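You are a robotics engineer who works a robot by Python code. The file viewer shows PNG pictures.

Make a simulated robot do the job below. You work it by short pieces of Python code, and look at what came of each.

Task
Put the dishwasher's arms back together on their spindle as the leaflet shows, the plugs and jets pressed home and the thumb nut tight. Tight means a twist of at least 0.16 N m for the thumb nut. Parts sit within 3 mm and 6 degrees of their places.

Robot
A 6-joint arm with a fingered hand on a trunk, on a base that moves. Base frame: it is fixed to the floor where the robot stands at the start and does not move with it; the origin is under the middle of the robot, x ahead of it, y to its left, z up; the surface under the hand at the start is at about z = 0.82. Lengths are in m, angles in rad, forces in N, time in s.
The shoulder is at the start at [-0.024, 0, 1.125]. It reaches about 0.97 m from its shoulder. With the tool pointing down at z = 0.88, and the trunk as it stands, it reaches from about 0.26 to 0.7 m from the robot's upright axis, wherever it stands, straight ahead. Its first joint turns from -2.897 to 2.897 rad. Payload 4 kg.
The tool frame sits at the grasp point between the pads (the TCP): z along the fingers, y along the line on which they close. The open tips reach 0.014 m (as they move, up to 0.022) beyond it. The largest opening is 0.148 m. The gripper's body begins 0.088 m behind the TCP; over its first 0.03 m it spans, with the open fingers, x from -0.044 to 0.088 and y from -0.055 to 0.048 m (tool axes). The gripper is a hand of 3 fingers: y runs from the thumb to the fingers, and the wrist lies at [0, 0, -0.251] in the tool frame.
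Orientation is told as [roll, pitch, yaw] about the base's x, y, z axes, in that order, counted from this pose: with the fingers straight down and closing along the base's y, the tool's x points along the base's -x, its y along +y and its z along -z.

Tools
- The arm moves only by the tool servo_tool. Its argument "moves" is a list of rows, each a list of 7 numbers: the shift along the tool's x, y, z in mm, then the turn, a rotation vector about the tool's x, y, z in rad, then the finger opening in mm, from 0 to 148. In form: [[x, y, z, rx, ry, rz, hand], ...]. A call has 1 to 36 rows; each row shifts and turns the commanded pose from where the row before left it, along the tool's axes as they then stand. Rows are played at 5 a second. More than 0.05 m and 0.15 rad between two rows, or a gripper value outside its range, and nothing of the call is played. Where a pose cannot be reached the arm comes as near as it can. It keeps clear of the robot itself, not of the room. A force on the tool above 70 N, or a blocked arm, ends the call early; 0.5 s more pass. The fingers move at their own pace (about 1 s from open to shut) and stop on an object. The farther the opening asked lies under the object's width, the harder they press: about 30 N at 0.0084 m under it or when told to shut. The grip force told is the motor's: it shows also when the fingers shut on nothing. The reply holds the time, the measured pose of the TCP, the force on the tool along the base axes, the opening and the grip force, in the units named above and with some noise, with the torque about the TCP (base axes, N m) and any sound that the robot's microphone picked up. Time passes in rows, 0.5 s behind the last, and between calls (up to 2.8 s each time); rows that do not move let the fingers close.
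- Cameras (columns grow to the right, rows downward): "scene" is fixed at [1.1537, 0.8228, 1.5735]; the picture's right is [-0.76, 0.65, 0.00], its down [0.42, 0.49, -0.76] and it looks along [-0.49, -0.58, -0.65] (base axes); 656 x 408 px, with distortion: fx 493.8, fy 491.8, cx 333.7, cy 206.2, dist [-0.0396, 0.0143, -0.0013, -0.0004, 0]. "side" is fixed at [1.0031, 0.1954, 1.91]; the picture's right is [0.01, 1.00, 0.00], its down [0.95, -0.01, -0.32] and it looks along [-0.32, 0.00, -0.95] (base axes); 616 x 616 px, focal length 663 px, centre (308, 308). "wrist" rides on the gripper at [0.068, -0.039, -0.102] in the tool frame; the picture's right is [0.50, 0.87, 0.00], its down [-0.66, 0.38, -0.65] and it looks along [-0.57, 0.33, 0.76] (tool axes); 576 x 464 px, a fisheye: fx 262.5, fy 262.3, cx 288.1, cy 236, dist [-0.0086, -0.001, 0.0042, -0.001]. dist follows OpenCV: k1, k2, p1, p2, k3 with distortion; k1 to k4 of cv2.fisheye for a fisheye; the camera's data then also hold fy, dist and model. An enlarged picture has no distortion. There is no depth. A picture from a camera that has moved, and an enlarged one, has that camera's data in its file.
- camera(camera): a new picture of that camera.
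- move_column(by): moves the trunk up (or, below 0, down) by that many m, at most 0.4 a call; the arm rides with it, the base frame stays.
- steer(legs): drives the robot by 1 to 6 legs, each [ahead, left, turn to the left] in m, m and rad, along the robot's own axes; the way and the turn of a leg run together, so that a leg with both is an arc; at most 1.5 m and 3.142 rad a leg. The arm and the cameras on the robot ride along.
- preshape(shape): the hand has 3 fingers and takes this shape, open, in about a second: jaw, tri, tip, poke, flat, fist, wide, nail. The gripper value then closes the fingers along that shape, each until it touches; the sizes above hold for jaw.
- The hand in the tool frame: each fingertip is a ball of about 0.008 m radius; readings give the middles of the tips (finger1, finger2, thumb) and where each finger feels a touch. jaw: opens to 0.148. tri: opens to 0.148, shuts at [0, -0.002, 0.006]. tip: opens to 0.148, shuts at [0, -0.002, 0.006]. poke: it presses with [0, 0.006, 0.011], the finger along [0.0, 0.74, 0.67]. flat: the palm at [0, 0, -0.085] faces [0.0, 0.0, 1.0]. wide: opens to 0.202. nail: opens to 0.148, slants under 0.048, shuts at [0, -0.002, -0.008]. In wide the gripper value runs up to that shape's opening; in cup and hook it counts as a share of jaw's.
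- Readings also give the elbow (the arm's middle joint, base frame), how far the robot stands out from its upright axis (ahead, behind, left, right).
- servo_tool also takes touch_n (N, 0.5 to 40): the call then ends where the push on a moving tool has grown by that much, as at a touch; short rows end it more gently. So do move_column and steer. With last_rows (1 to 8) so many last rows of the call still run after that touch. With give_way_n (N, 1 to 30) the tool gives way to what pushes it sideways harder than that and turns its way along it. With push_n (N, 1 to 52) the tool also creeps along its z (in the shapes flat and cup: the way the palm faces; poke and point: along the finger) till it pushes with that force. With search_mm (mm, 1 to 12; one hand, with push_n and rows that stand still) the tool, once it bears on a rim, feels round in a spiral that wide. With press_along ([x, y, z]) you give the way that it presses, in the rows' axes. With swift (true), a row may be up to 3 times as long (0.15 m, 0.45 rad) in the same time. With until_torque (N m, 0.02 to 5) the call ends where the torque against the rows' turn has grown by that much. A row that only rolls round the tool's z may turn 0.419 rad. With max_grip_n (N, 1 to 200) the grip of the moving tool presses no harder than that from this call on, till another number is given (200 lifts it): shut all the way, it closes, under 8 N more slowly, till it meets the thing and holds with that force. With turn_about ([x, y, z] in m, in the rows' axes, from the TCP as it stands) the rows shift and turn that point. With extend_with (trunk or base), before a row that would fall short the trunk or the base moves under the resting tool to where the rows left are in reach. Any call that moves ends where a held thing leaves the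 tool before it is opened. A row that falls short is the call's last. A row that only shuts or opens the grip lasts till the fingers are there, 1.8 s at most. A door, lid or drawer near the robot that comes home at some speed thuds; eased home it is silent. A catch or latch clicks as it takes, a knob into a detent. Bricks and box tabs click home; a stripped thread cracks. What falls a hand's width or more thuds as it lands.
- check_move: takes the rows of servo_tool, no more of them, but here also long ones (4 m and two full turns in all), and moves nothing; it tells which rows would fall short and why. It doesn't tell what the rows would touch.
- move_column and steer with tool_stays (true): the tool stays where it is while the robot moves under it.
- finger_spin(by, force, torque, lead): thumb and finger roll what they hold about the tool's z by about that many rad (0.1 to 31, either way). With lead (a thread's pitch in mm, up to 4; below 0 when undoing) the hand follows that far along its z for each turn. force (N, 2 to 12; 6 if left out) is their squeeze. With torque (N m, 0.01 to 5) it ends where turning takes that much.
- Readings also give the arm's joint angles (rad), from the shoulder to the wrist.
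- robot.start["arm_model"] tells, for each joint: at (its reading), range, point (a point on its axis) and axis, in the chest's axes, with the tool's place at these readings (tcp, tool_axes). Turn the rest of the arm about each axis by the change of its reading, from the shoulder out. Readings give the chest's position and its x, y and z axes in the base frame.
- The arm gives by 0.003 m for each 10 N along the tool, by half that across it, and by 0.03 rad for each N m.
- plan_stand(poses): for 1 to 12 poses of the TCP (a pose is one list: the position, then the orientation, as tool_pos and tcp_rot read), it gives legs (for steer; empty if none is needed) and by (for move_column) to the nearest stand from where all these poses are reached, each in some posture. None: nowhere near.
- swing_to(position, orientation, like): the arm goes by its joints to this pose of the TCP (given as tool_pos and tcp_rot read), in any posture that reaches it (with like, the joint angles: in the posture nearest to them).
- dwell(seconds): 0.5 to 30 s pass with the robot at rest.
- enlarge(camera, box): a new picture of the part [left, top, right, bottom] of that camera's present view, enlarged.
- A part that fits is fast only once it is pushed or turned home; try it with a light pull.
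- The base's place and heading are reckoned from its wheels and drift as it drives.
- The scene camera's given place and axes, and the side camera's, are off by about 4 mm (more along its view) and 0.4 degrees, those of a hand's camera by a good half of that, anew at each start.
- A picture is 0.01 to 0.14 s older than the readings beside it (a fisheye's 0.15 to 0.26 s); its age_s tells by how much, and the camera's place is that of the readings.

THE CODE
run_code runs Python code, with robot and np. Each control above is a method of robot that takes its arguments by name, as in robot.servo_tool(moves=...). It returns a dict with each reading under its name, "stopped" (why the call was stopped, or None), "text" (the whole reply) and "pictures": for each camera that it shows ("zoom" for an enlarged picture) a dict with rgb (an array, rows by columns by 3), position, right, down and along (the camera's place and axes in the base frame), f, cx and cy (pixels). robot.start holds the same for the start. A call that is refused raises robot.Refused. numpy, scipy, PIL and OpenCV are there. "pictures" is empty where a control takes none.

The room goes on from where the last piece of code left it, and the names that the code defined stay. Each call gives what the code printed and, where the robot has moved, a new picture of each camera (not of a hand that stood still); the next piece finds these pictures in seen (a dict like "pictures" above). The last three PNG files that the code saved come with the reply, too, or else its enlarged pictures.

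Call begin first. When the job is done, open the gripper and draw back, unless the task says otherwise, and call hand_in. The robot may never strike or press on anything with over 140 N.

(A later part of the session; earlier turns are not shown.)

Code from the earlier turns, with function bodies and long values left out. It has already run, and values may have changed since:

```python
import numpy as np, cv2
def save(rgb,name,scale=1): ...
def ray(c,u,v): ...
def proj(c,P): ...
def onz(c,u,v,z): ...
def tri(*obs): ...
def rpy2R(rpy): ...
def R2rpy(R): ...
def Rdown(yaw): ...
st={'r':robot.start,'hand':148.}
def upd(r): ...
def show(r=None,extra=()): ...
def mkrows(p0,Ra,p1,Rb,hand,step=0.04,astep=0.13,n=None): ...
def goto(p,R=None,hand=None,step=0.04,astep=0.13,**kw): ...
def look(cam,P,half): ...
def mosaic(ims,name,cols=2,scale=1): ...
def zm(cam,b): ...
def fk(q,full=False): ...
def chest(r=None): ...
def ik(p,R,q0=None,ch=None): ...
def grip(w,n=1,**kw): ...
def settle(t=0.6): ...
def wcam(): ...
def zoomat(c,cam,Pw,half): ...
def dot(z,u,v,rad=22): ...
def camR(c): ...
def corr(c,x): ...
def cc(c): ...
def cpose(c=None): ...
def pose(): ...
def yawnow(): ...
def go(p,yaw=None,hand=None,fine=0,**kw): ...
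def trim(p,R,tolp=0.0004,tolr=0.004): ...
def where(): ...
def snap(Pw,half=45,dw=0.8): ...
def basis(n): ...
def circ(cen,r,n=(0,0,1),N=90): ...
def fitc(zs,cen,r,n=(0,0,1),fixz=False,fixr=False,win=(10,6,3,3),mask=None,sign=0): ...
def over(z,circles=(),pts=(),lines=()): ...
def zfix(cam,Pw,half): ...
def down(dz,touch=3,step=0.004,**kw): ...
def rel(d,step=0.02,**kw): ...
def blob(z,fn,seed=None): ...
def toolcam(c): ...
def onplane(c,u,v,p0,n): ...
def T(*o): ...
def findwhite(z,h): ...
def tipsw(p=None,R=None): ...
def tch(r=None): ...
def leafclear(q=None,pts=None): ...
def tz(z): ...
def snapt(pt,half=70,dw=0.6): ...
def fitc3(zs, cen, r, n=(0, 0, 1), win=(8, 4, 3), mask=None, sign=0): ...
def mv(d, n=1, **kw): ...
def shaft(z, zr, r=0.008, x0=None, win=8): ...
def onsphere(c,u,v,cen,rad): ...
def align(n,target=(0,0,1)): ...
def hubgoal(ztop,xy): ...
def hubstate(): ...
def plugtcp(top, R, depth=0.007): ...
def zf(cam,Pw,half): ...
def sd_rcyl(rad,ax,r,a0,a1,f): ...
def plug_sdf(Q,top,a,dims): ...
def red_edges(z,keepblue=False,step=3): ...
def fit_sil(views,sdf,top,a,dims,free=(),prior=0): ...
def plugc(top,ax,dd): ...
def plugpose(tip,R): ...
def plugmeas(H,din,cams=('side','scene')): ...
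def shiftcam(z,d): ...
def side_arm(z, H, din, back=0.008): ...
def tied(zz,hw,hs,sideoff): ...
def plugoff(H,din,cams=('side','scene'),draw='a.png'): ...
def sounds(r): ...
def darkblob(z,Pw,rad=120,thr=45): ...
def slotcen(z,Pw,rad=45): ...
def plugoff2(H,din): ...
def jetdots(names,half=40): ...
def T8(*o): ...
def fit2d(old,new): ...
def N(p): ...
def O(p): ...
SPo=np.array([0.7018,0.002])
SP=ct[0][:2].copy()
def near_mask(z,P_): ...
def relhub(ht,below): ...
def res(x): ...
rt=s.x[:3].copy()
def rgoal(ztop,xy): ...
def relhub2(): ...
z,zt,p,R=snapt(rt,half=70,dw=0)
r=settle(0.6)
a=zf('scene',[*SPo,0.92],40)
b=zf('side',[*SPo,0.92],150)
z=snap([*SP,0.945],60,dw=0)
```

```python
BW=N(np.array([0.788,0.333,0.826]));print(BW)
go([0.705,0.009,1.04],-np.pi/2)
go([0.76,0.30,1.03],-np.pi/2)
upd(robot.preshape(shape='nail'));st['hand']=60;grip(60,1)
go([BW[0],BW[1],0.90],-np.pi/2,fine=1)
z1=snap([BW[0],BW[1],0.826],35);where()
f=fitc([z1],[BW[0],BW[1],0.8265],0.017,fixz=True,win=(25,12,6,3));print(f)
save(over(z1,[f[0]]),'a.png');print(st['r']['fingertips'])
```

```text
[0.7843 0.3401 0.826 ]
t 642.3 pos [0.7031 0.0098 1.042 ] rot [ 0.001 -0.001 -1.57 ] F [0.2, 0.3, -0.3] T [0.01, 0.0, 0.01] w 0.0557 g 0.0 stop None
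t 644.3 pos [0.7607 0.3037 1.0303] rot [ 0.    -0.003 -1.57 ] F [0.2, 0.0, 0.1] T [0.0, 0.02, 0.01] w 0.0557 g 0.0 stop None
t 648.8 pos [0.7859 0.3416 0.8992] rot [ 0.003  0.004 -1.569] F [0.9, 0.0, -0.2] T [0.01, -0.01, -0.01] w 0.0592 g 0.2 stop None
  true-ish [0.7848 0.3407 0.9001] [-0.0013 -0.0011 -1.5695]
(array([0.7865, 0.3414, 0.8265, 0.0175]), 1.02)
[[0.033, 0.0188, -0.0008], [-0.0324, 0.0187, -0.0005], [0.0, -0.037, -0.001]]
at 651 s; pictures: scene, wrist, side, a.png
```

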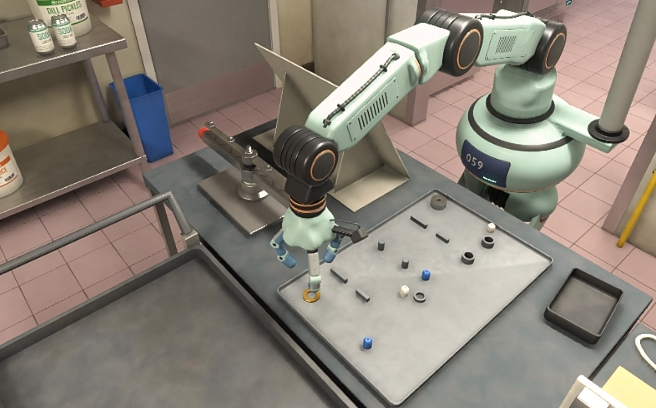

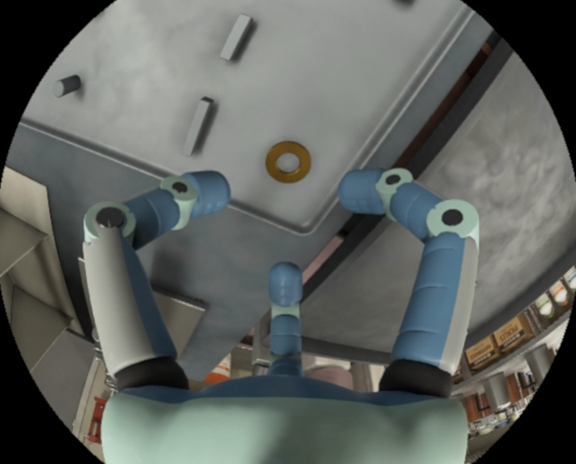

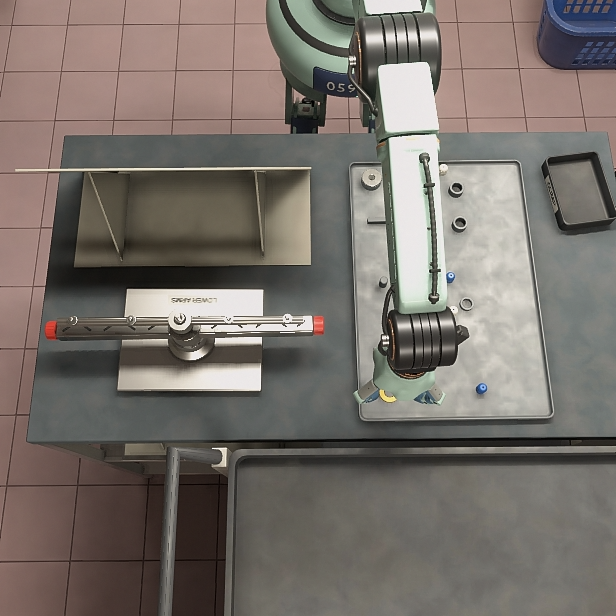

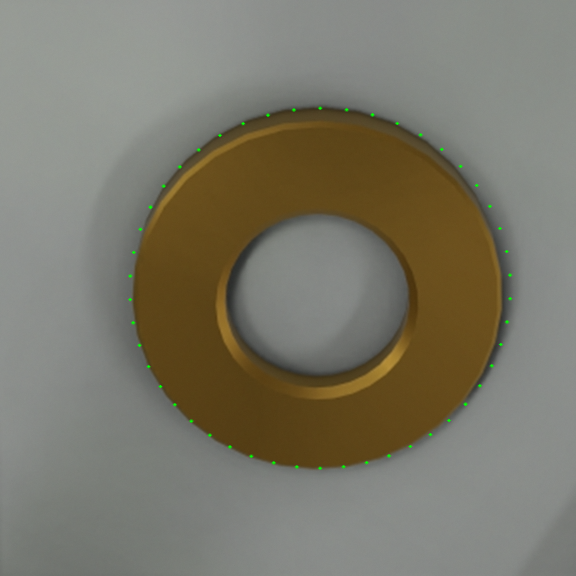

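```python
BW=np.array([0.7865,0.3414,0.826])
grip(45,1)
go([BW[0],BW[1],0.842],-np.pi/2,fine=1,step=0.02)
z1=snap([BW[0],BW[1],0.826],70);p,R=where()
f=fitc3([z1],[BW[0],BW[1],0.8265],0.017,win=(20,10,5,3));print(f)
f2=fitc([z1],[BW[0],BW[1],0.826],0.017,fixz=True,win=(20,12,6,3));print(f2)
print(tipsw(),tipsw().mean(0))
save(over(z1,[f2[0]]),'a.png')
```

```text
t 652.8 pos [0.7869 0.3423 0.8409] rot [-0.001 -0.002 -1.568] F [0.4, 0.5, -0.3] T [0.02, 0.0, 0.02] w 0.0464 g 0.1 stop None
  true-ish [0.7858 0.3421 0.8424] [-0.0013 -0.0019 -1.5694]
(array([0.787 , 0.3407, 0.8277, 0.017 ]), array([-0.0007, -0.0038,  1.    ]), 0.21, 90)
(array([0.7876, 0.3396, 0.826 , 0.0172]), 0.17)
[[0.8009 0.3683 0.8504]
 [0.8015 0.3162 0.8508]
 [0.7554 0.3422 0.8512]] [0.7859 0.3422 0.8508]
at 655 s; pictures: scene, wrist, side, a.png
```

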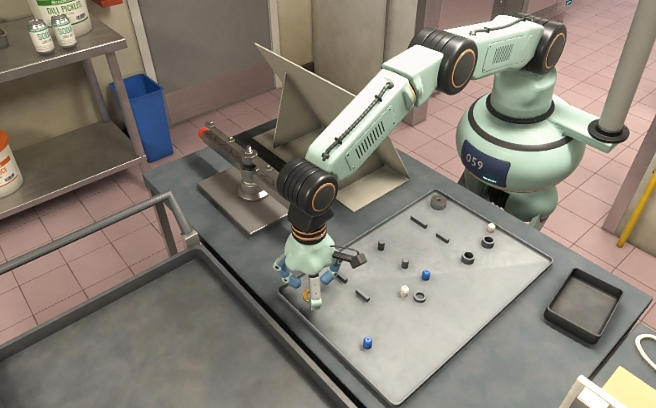

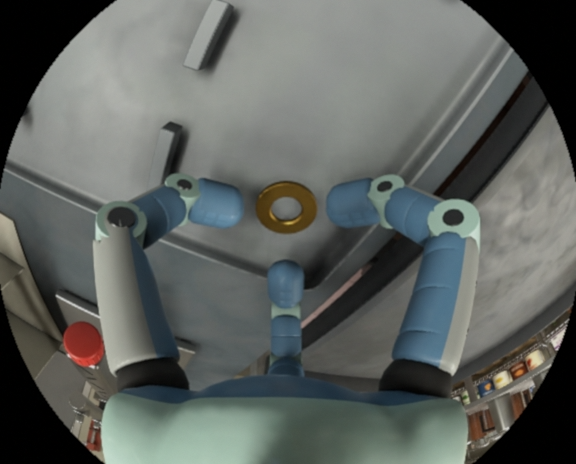

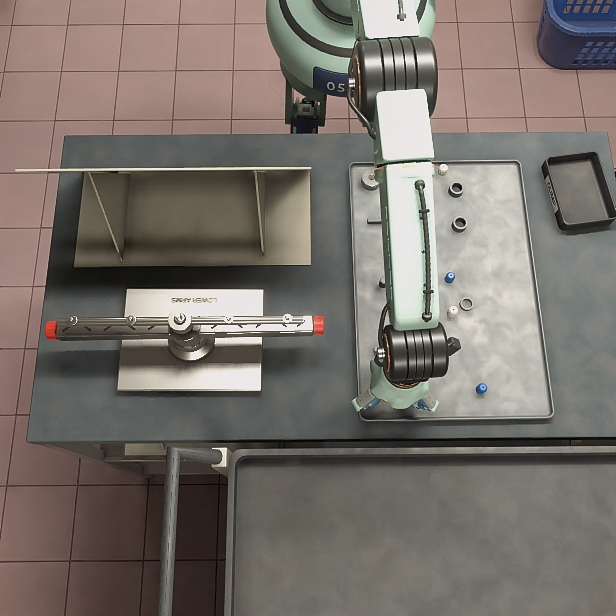

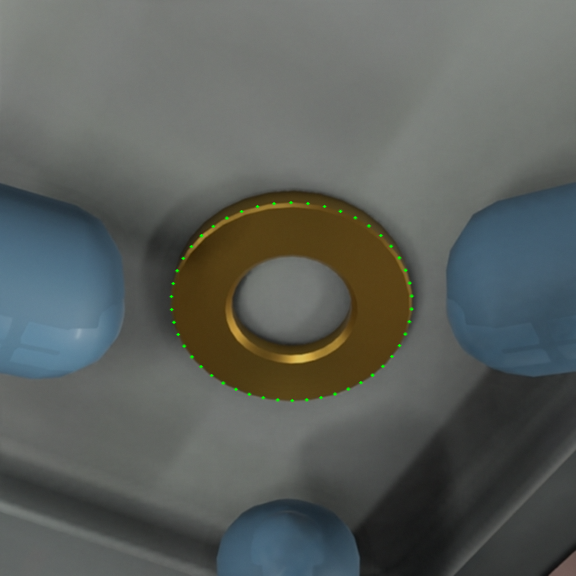

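```python
mv([0.0011,-0.0014,0])
r=mv([0,0,-0.022],n=11,touch_n=2.5);where()
r=upd(robot.servo_tool(moves=[[0,0,0,0,0,0,45.]]*3,push_n=3));show(r)
st['hand']=0
r=upd(robot.servo_tool(moves=[[0,0,0,0,0,0,0.]]*4,push_n=3,max_grip_n=6));show(r,['touch','fingertips'])
z1,zt,p,R=snapt([0,0,0],70,dw=0.5);where()
save(z1['rgb'],'a.png')
```

```text
t 655.2 pos [0.7862 0.3416 0.8422] rot [-0.001 -0.002 -1.568] F [-0.3, -0.3, -0.1] T [0.01, -0.04, 0.0] w 0.0464 g 0.1 stop None
t 657.7 pos [0.7874 0.3426 0.8252] rot [-0.001 -0.002 -1.568] F [0.9, 0.3, -0.1] T [-0.05, 0.0, 0.05] w 0.0464 g 0.0 stop stopped in row 10: the force on the tool changed by as much as was asked; the commanded pose now lies on the row's line, as far along as the tool got
  true-ish [0.7874 0.3409 0.8259] [-0.0013 -0.0015 -1.5694]
t 658.7 pos [0.7854 0.34   0.8246] rot [-0.001 -0.004 -1.568] F [1.0, 2.2, 1.3] T [-0.02, -0.06, 0.01] w 0.047 g 0.1 stop None
t 660.5 pos [0.7868 0.34   0.8236] rot [-0.003 -0.002 -1.568] F [0.7, -0.1, 3.2] T [0.04, 0.01, 0.02] w 0.0301 g 4.4 stop None
   touch [[0.0146, 0.0067, -0.003], [-0.0124, 0.0094, -0.004], [-0.0015, -0.0183, -0.0042]]
   fingertips [[0.0185, 0.0112, -0.0089], [-0.0181, 0.011, -0.009], [-0.0001, -0.0232, -0.0098]]
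  true-ish [0.7861 0.3403 0.8221] [-0.0017 -0.0008 -1.572 ]
at 661 s; pictures: scene, wrist, side, a.png
```

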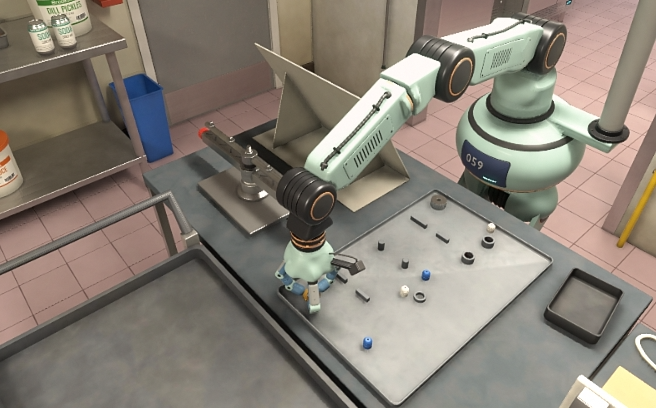

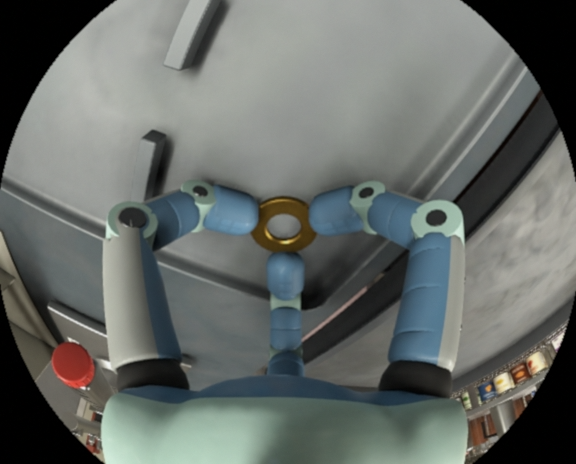

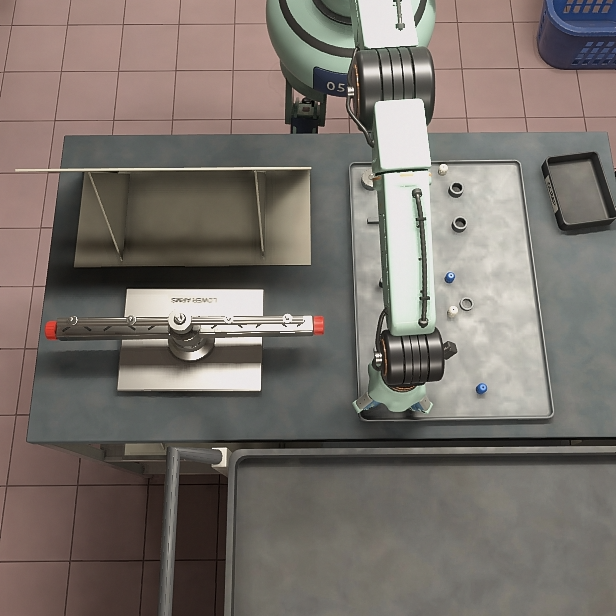

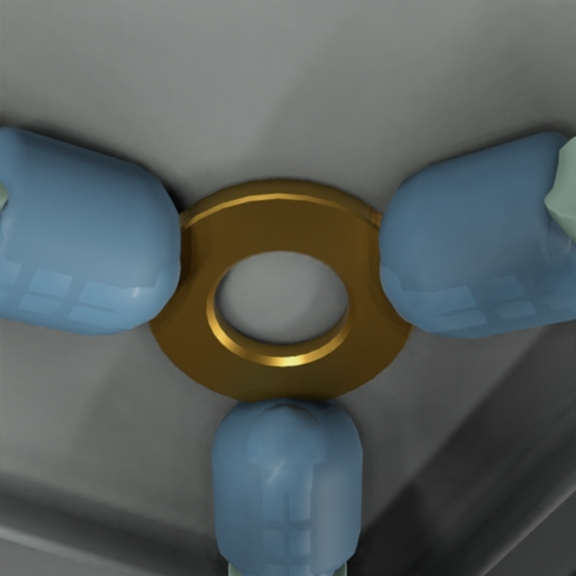

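```python
r=mv([0,0,0.004],n=4)
r=mv([0,0,0.012],n=4);show(r,['touch','fingertips'])
z1,zt,p,R=snapt([0,0,0],70,dw=0.5);where()
f=fitc3([zt],[0,0,-0.005],0.017,n=(0,0,1),win=(20,10,5,3));print(f)
a=zf('scene',O(np.array([*p[:2],0.835])),30)
mosaic([over(zt,[(f[0],f[1])]),a['rgb']],'a.png')
```

```text
t 662.2 pos [0.7869 0.3412 0.8266] rot [-0.003 -0.002 -1.568] F [-1.1, 0.1, -0.2] T [-0.03, 0.04, 0.0] w 0.029 g 5.8 stop None
t 663.4 pos [0.7857 0.3406 0.8387] rot [-0.003 -0.002 -1.568] F [-0.1, -0.2, -0.1] T [-0.02, 0.0, 0.03] w 0.0287 g 5.8 stop None
t 663.4 pos [0.7857 0.3406 0.8387] rot [-0.003 -0.002 -1.568] F [-0.1, -0.2, -0.1] T [-0.02, 0.0, 0.03] w 0.0287 g 5.8 stop None
   touch [[0.0159, 0.0042, -0.0017], [-0.0141, 0.0081, -0.0009], [-0.0025, -0.0176, -0.0012]]
   fingertips [[0.0181, 0.0103, -0.0091], [-0.0181, 0.0106, -0.0088], [-0.0001, -0.0232, -0.0098]]
  true-ish [0.7874 0.3406 0.8375] [-0.0003 -0.0022 -1.569 ]
(array([-0.0016, -0.0006, -0.0012,  0.017 ]), array([ 0.0329, -0.0263,  0.9991]), 0.26, 61)
at 664 s; pictures: scene, wrist, side, a.png
```

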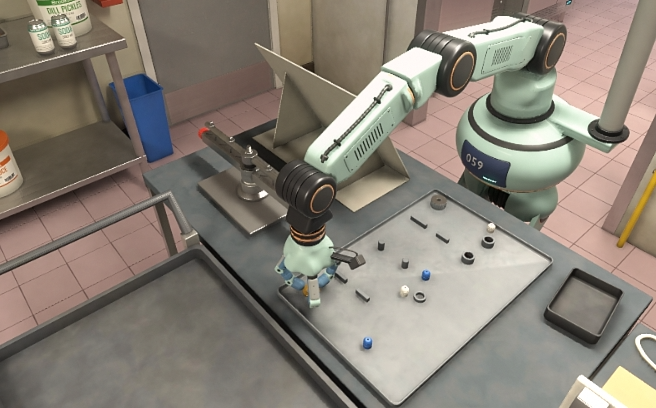

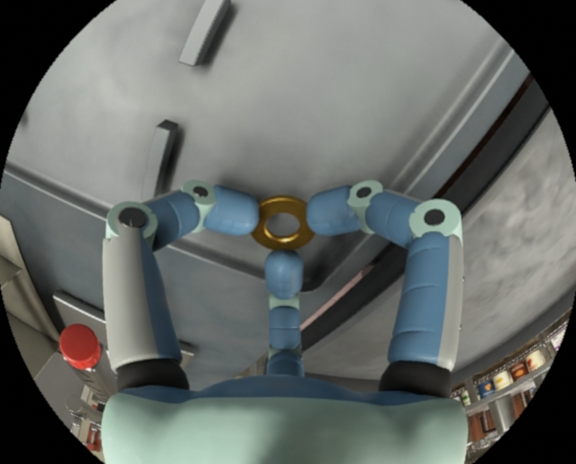

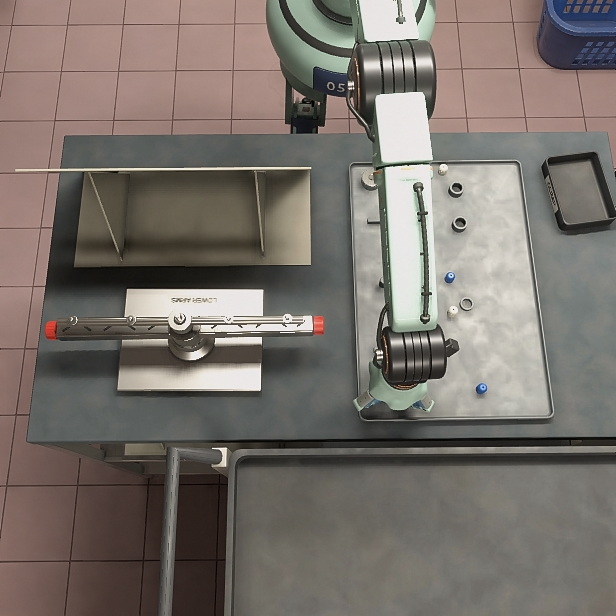

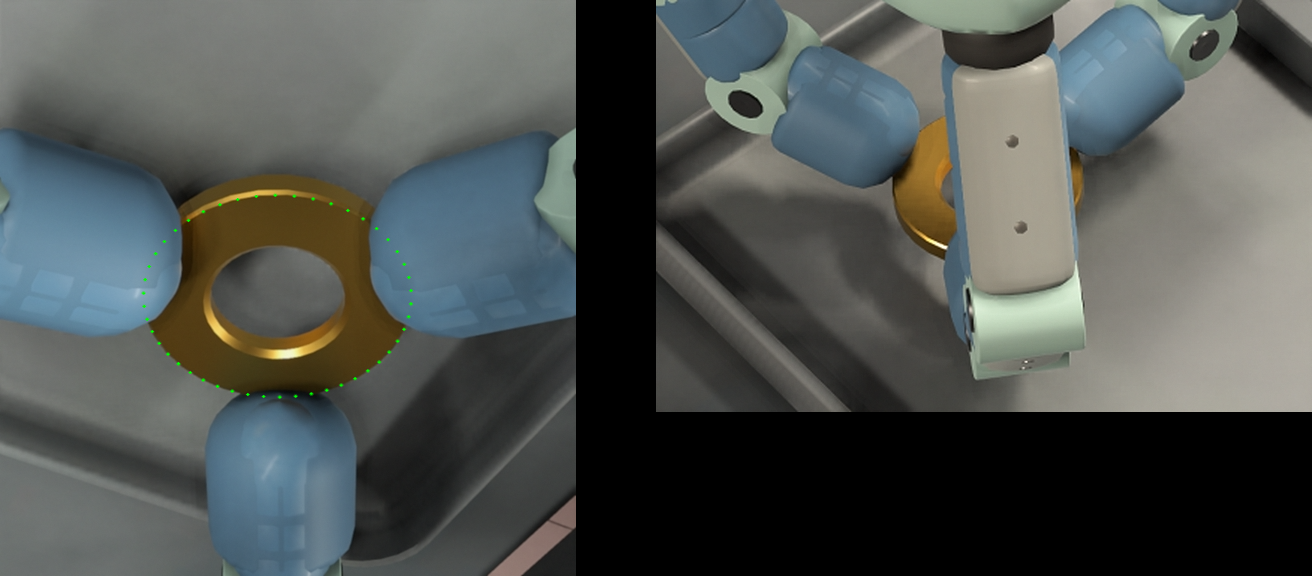

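```python
r=settle(4);show(r,['touch','fingertips'])
z1,zt,p,R=snapt([0,0,0],70,dw=0)
f=fitc3([zt],f[0][:3],0.017,n=(0,0,1),win=(10,5,3));print(f)
a=zf('side',O(np.array([*p[:2],0.835])),51)
mosaic([over(zt,[(f[0],f[1])]),a['rgb']],'a.png')
```

```text
t 667.9 pos [0.7856 0.3405 0.8386] rot [-0.003 -0.002 -1.568] F [0.3, 0.4, -0.3] T [0.01, 0.0, 0.01] w 0.0287 g 6.2 stop None
   touch [[0.0163, 0.004, -0.002], [-0.0141, 0.0072, -0.0009], [-0.0037, -0.0182, -0.0013]]
   fingertips [[0.0181, 0.0103, -0.0091], [-0.0192, 0.0077, -0.0098], [-0.0001, -0.0232, -0.0098]]
(array([-0.0018, -0.0008, -0.001 ,  0.017 ]), array([ 0.0316, -0.0199,  0.9993]), 0.23, 61)
at 668 s; pictures: scene, wrist, side, a.png
```

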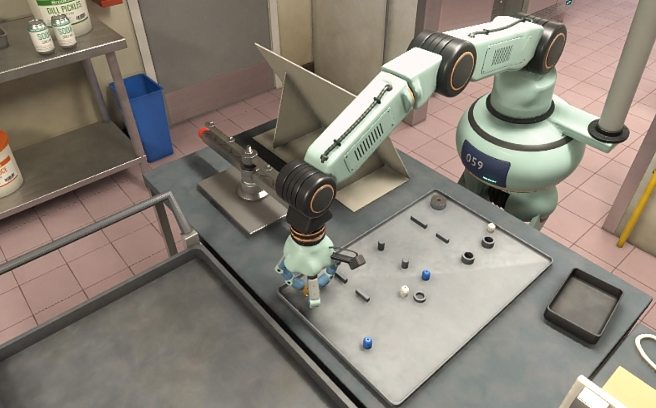

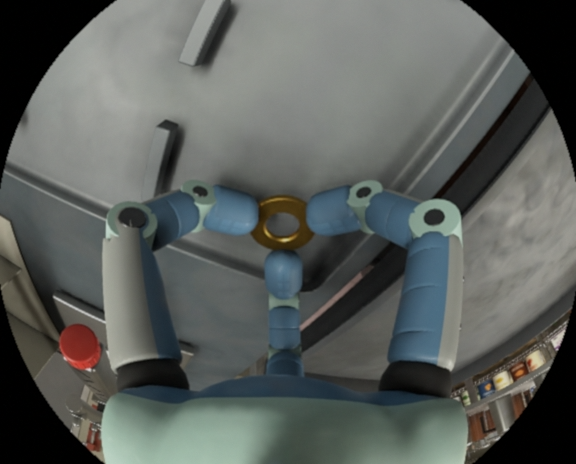

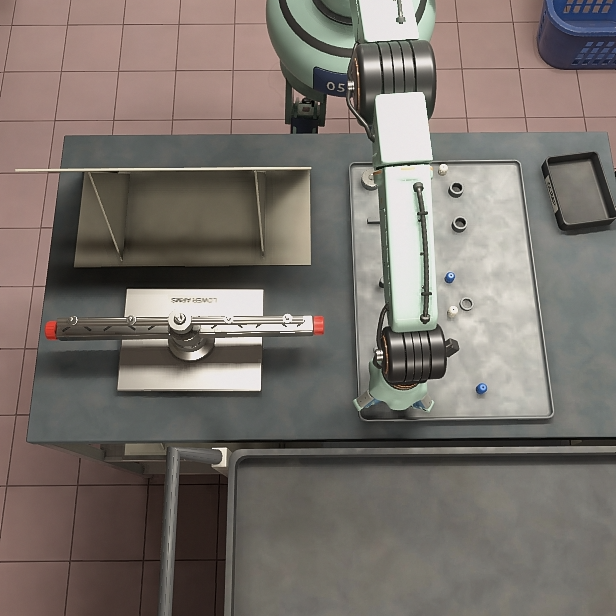

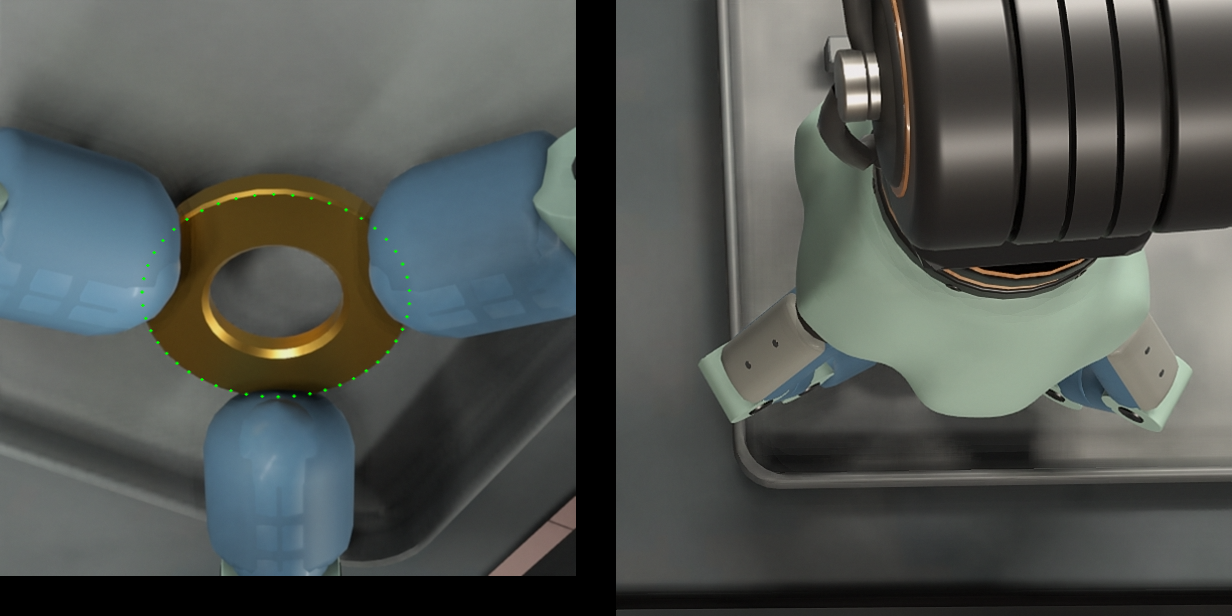

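```python
wt=np.array([0.0002,-0.002,-0.0037])
Rw=Rdown(-np.pi/2)
r=go([0.787,0.335,0.875],-np.pi/2,step=0.008)
if not r['stopped']: r=go([0.785,0.16,0.98],-np.pi/2,step=0.02)
tgt=np.array([0.7035,0.0076,0.9735])-Rw@wt;print(tgt)
if not r['stopped']: r=go([tgt[0],tgt[1],0.98],-np.pi/2,step=0.02)
if not r['stopped']: r=go(tgt,-np.pi/2,step=0.005)
z1,zt,p,R=snapt([0,0,0.004],70,dw=0.6);where()
f=fitc3([zt],wt,0.0165,n=(0,0,1),win=(10,5,3));print(f,p+R@f[0][:3])
mosaic([over(zt,[(f[0],f[1])]),over(z1,[[*SP,0.9635,0.004],[*SP,0.9445,0.017]])],'a.png')
```

```text
t 669.3 pos [0.7857 0.3346 0.8753] rot [ 0.003  0.004 -1.574] F [-0.1, -0.1, 0.5] T [0.02, 0.01, -0.01] w 0.0286 g 6.3 stop None
t 672.0 pos [0.7837 0.1607 0.9779] rot [ 0.002  0.004 -1.574] F [-0.8, 0.2, -0.5] T [-0.03, 0.0, 0.0] w 0.0292 g 5.4 stop None
[0.7055 0.0074 0.9698]
t 674.3 pos [0.7038 0.0076 0.9818] rot [-0.001  0.001 -1.568] F [0.1, -0.4, -0.1] T [-0.04, -0.01, 0.02] w 0.0277 g 4.3 stop None
t 675.3 pos [0.7073 0.0068 0.9683] rot [-0.002  0.    -1.568] F [0.1, 0.2, -1.2] T [0.02, 0.01, -0.01] w 0.0271 g 5.5 stop None
  true-ish [0.7071 0.0073 0.9688] [-0.0004 -0.0002 -1.5704]
(array([ 0.    , -0.0018, -0.0022,  0.0165]), array([0.0026, 0.0096, 1.    ]), 0.25, 59) [0.7053 0.0073 0.971 ]
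at 676 s; pictures: scene, wrist, side, a.png
```

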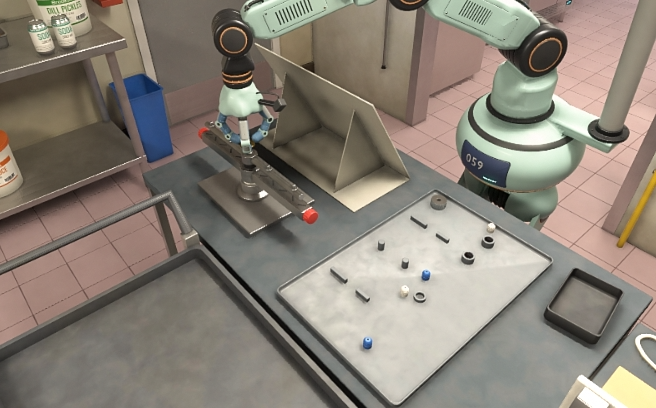

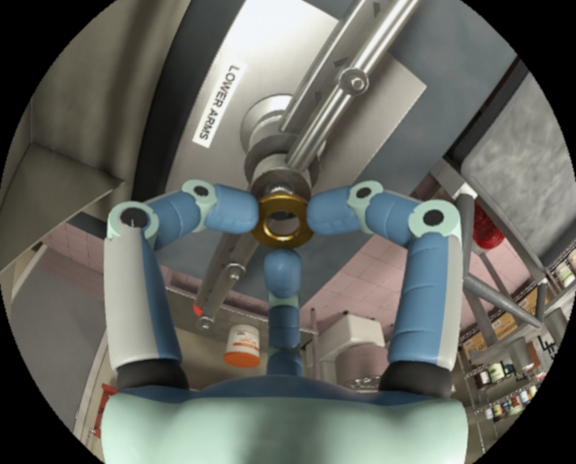

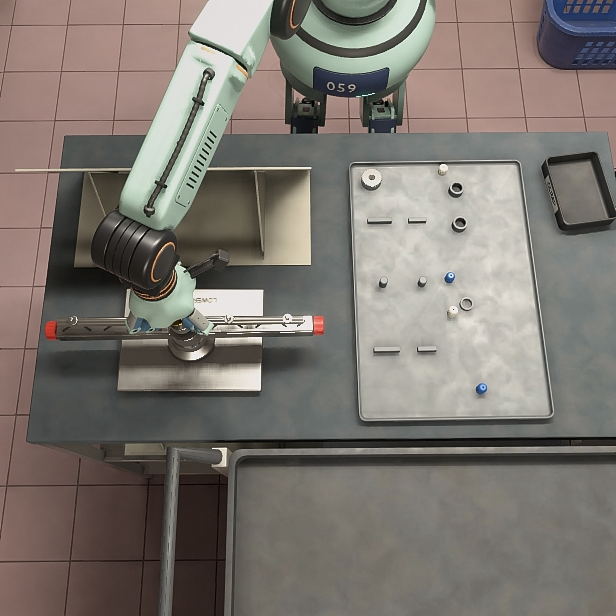

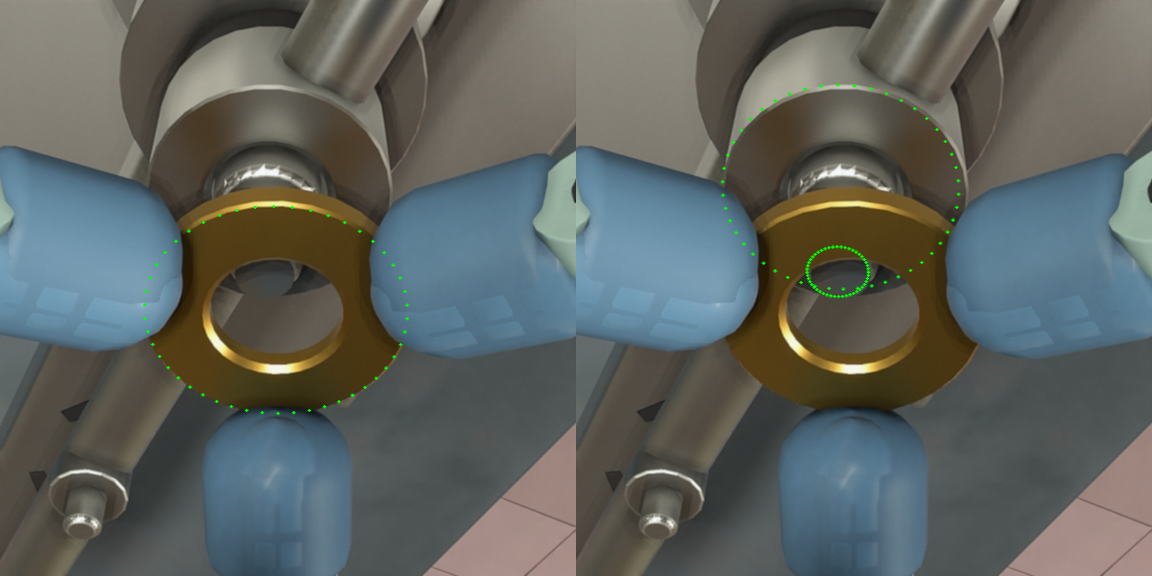

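```python
r=mv([-0.0018,0.0006,0])
r=mv([0,0,-0.0155],n=8,touch_n=2)
z1,zt,p,R=snapt([0,0,0.0],70,dw=0.6);where()
f=fitc3([zt],f[0][:3],0.0165,n=(0,0,1),win=(10,5,3));print(f,p+R@f[0][:3])
fs=fitc([z1],[0.7033,0.008,0.9635],0.004,fixz=True,win=(12,6,3));print(fs)
mosaic([over(zt,[(f[0],f[1])]),over(z1,[fs[0],[*SP,0.9445,0.017]])],'a.png')
```

```text
t 676.3 pos [0.7043 0.0096 0.9703] rot [-0.001  0.    -1.568] F [-0.4, -0.6, -0.5] T [-0.01, -0.02, 0.01] w 0.0272 g 5.5 stop None
t 678.4 pos [0.7046 0.0089 0.9541] rot [-0.002  0.    -1.568] F [-0.1, 0.1, -0.1] T [-0.01, 0.0, -0.01] w 0.0272 g 5.9 stop None
  true-ish [0.7049 0.0087 0.9536] [-0.0017  0.0001 -1.5697]
(array([ 0.0003, -0.0014, -0.0023,  0.0165]), array([ 0.0032, -0.0075,  1.    ]), 0.29, 59) [0.7035 0.0089 0.9559]
(array([0.7024, 0.0085, 0.9635, 0.0046]), 0.79)
at 679 s; pictures: scene, wrist, side, a.png
```

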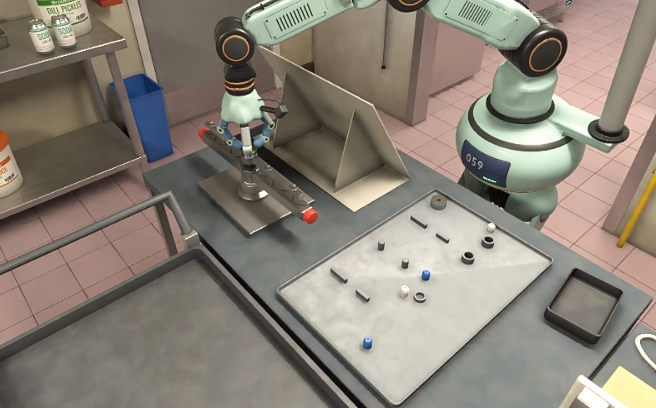

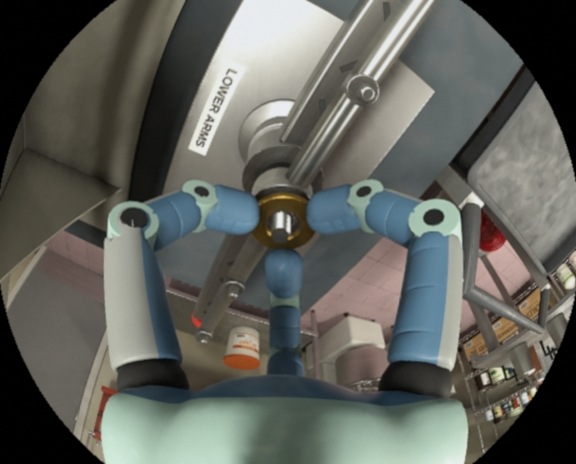

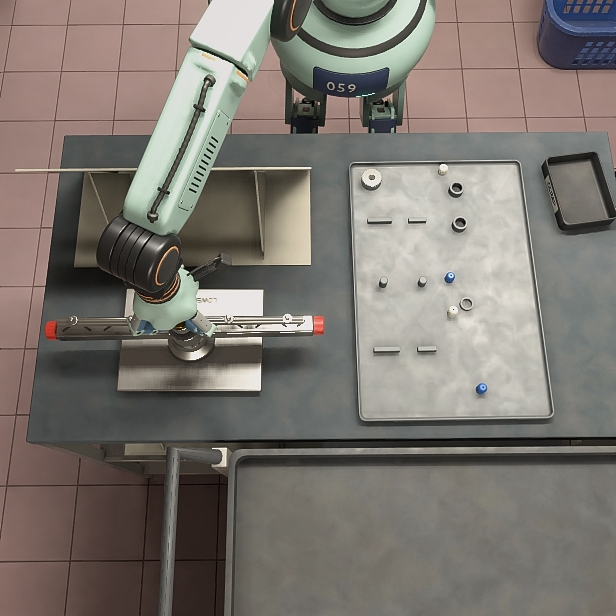

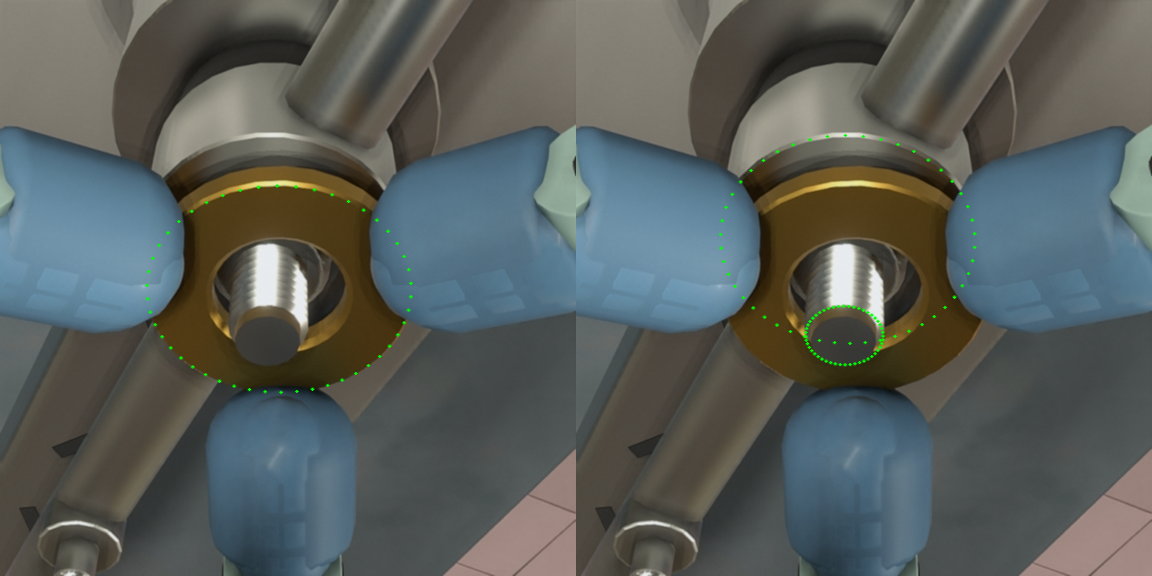

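```python
r=mv([-0.0011,-0.0005,0])
r=mv([0,0,-0.009],n=9,touch_n=2)
z1,zt,p,R=snapt([0,0,0.0],70,dw=0.6);where();print(st['r']['mean force'])
f=fitc3([zt],f[0][:3],0.0165,n=(0,0,1),win=(10,5,3));print(f,p+R@f[0][:3])
a=zf('scene',[*SPo,0.945],25)
mosaic([over(zt,[(f[0],f[1])]),a['rgb']],'a.png')
```

```text
t 679.5 pos [0.7045 0.0086 0.9537] rot [-0.002  0.    -1.568] F [0.4, 0.2, 0.5] T [0.01, -0.02, 0.05] w 0.0269 g 5.9 stop None
t 681.5 pos [0.703  0.0094 0.9459] rot [-0.002  0.    -1.568] F [0.1, -1.6, -0.6] T [-0.05, -0.01, 0.04] w 0.0273 g 6.4 stop stopped in row 8: the force on the tool changed by as much as was asked; the commanded pose now lies on the row's line, as far along as the tool got
  true-ish [0.7027 0.0067 0.9461] [ 0.      0.0008 -1.5702]
[-0.33, -0.02, -0.1]
(array([-0.0001, -0.0005, -0.002 ,  0.0165]), array([ 0.0186, -0.0279,  0.9994]), 0.24, 56) [0.7022 0.0066 0.9482]
at 682 s; pictures: scene, wrist, side, a.png
```

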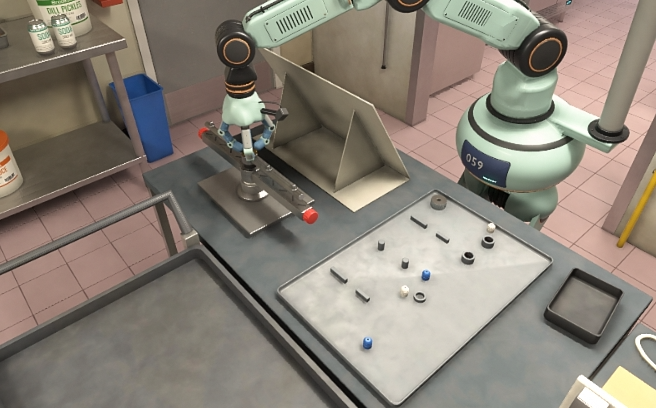

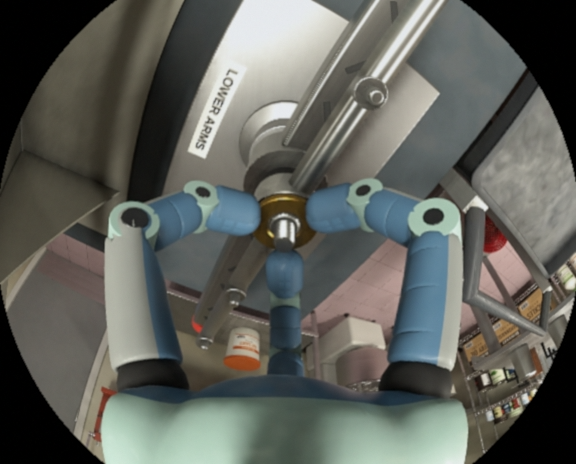

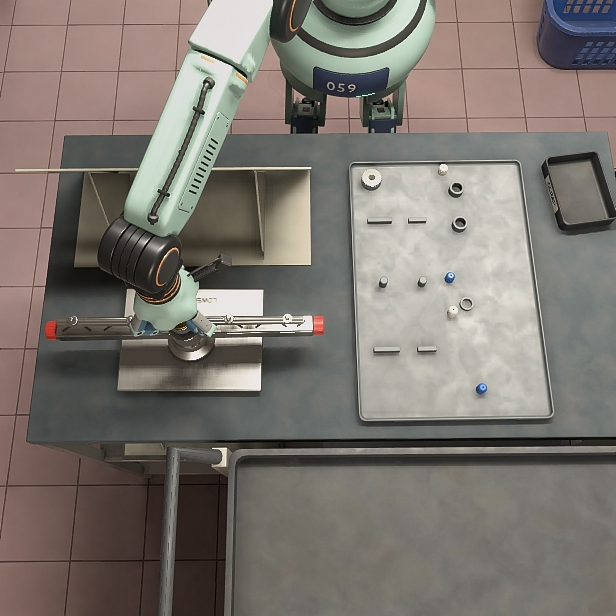

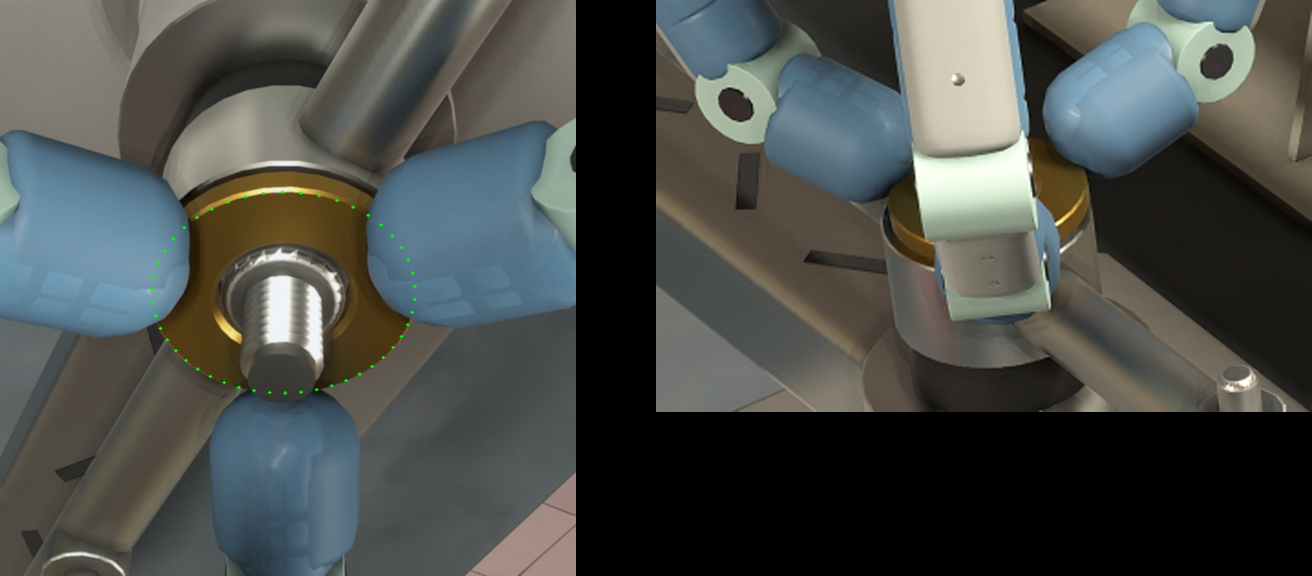

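```python
r=grip(38,2);r=grip(46,1);show(r)
r=mv([0,0,0.045],n=6)
r=settle(0.6);where()
a=zf('scene',[*SPo,0.945],25);b=zf('side',[*SPo,0.92],150)
z=snap([*SP,0.95],50,dw=0)
mosaic([z['rgb'],a['rgb'],b['rgb']],'a.png')
```

```text
t 683.9 pos [0.7029 0.0095 0.9461] rot [-0.002  0.    -1.568] F [1.0, -0.3, 0.2] T [0.02, -0.03, 0.01] w 0.0465 g 0.1 stop None
t 685.5 pos [0.7029 0.0094 0.993 ] rot [-0.002  0.    -1.568] F [-0.5, 0.9, -0.3] T [-0.02, 0.02, -0.02] w 0.0471 g 0.1 stop None
  true-ish [0.7046 0.0074 0.9926] [-0.0021 -0.0008 -1.5689]
at 686 s; pictures: scene, wrist, side, a.png
```

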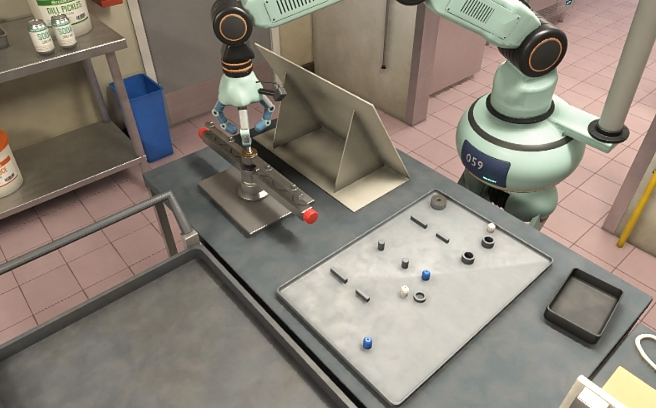

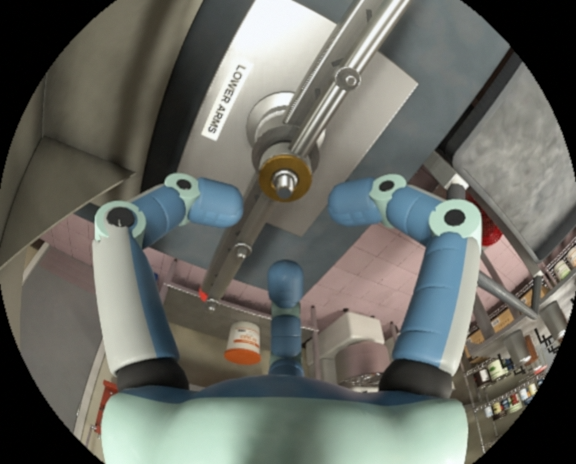

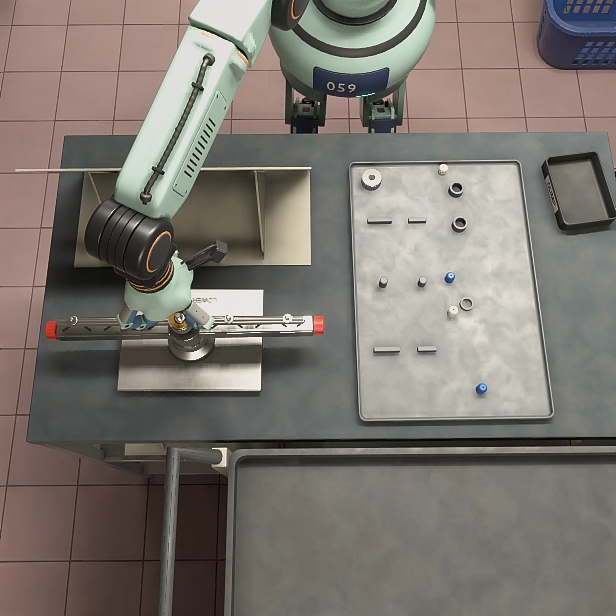

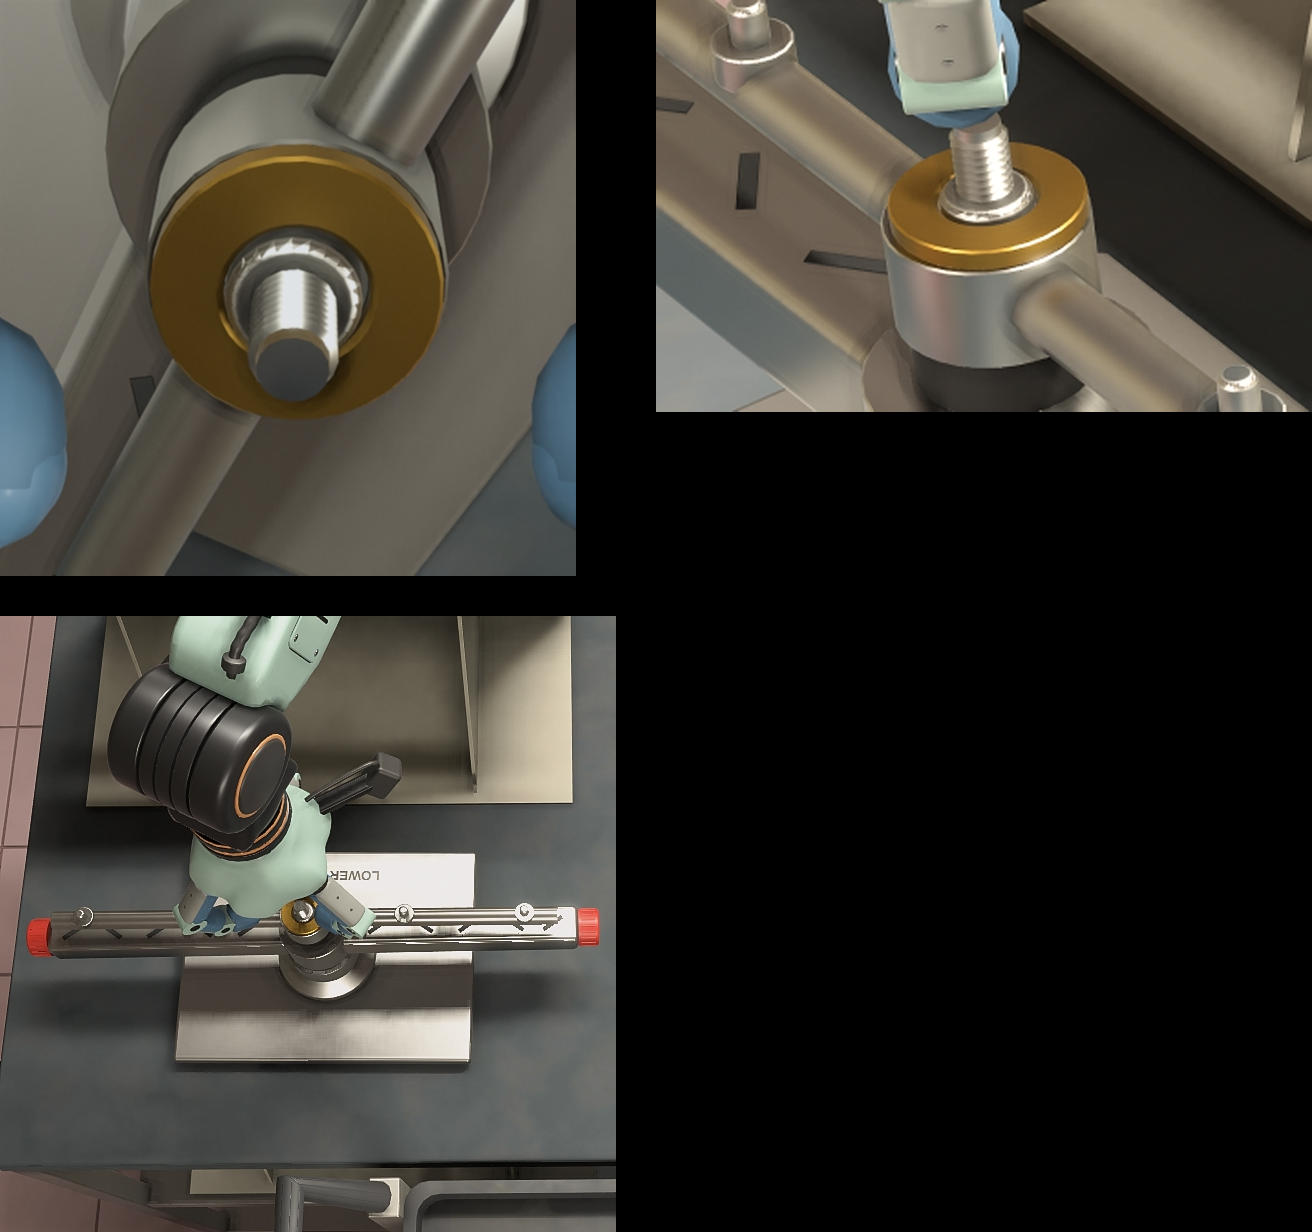

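```python
NT=N(np.array([0.398,0.316,0.844]));print(NT)
go([0.705,0.009,1.03],-np.pi/2)
go([0.68,0.34,1.03],-np.pi/2)
upd(robot.preshape(shape='tip'));st['hand']=70;grip(70,1)
p,R=pose()
rows=mkrows(p,R,np.array([NT[0],NT[1]+0.015,0.95]),Rdown(-np.pi/2),70,0.04,0.13)
print(robot.check_move(moves=rows+[[0,0,50,0,0,0,70],[0,0,50,0,0,0,70]])['text'])
```

```text
[0.3946 0.3181 0.844 ]
t 686.8 pos [0.7027 0.0098 1.0298] rot [-0.002  0.    -1.568] F [0.4, 0.3, 0.1] T [-0.03, -0.02, -0.02] w 0.0471 g 0.1 stop None
t 689.0 pos [0.6811 0.3433 1.0293] rot [-0.003 -0.002 -1.568] F [-0.4, 1.2, 0.3] T [0.0, 0.01, 0.01] w 0.0471 g 0.0 stop None
every row is in reach
fingertips at the last pose, as now bent (base frame): [[0.416, 0.37, 0.843], [0.416, 0.296, 0.843], [0.352, 0.333, 0.843]]
at 692 s; pictures: scene, wrist, side
```

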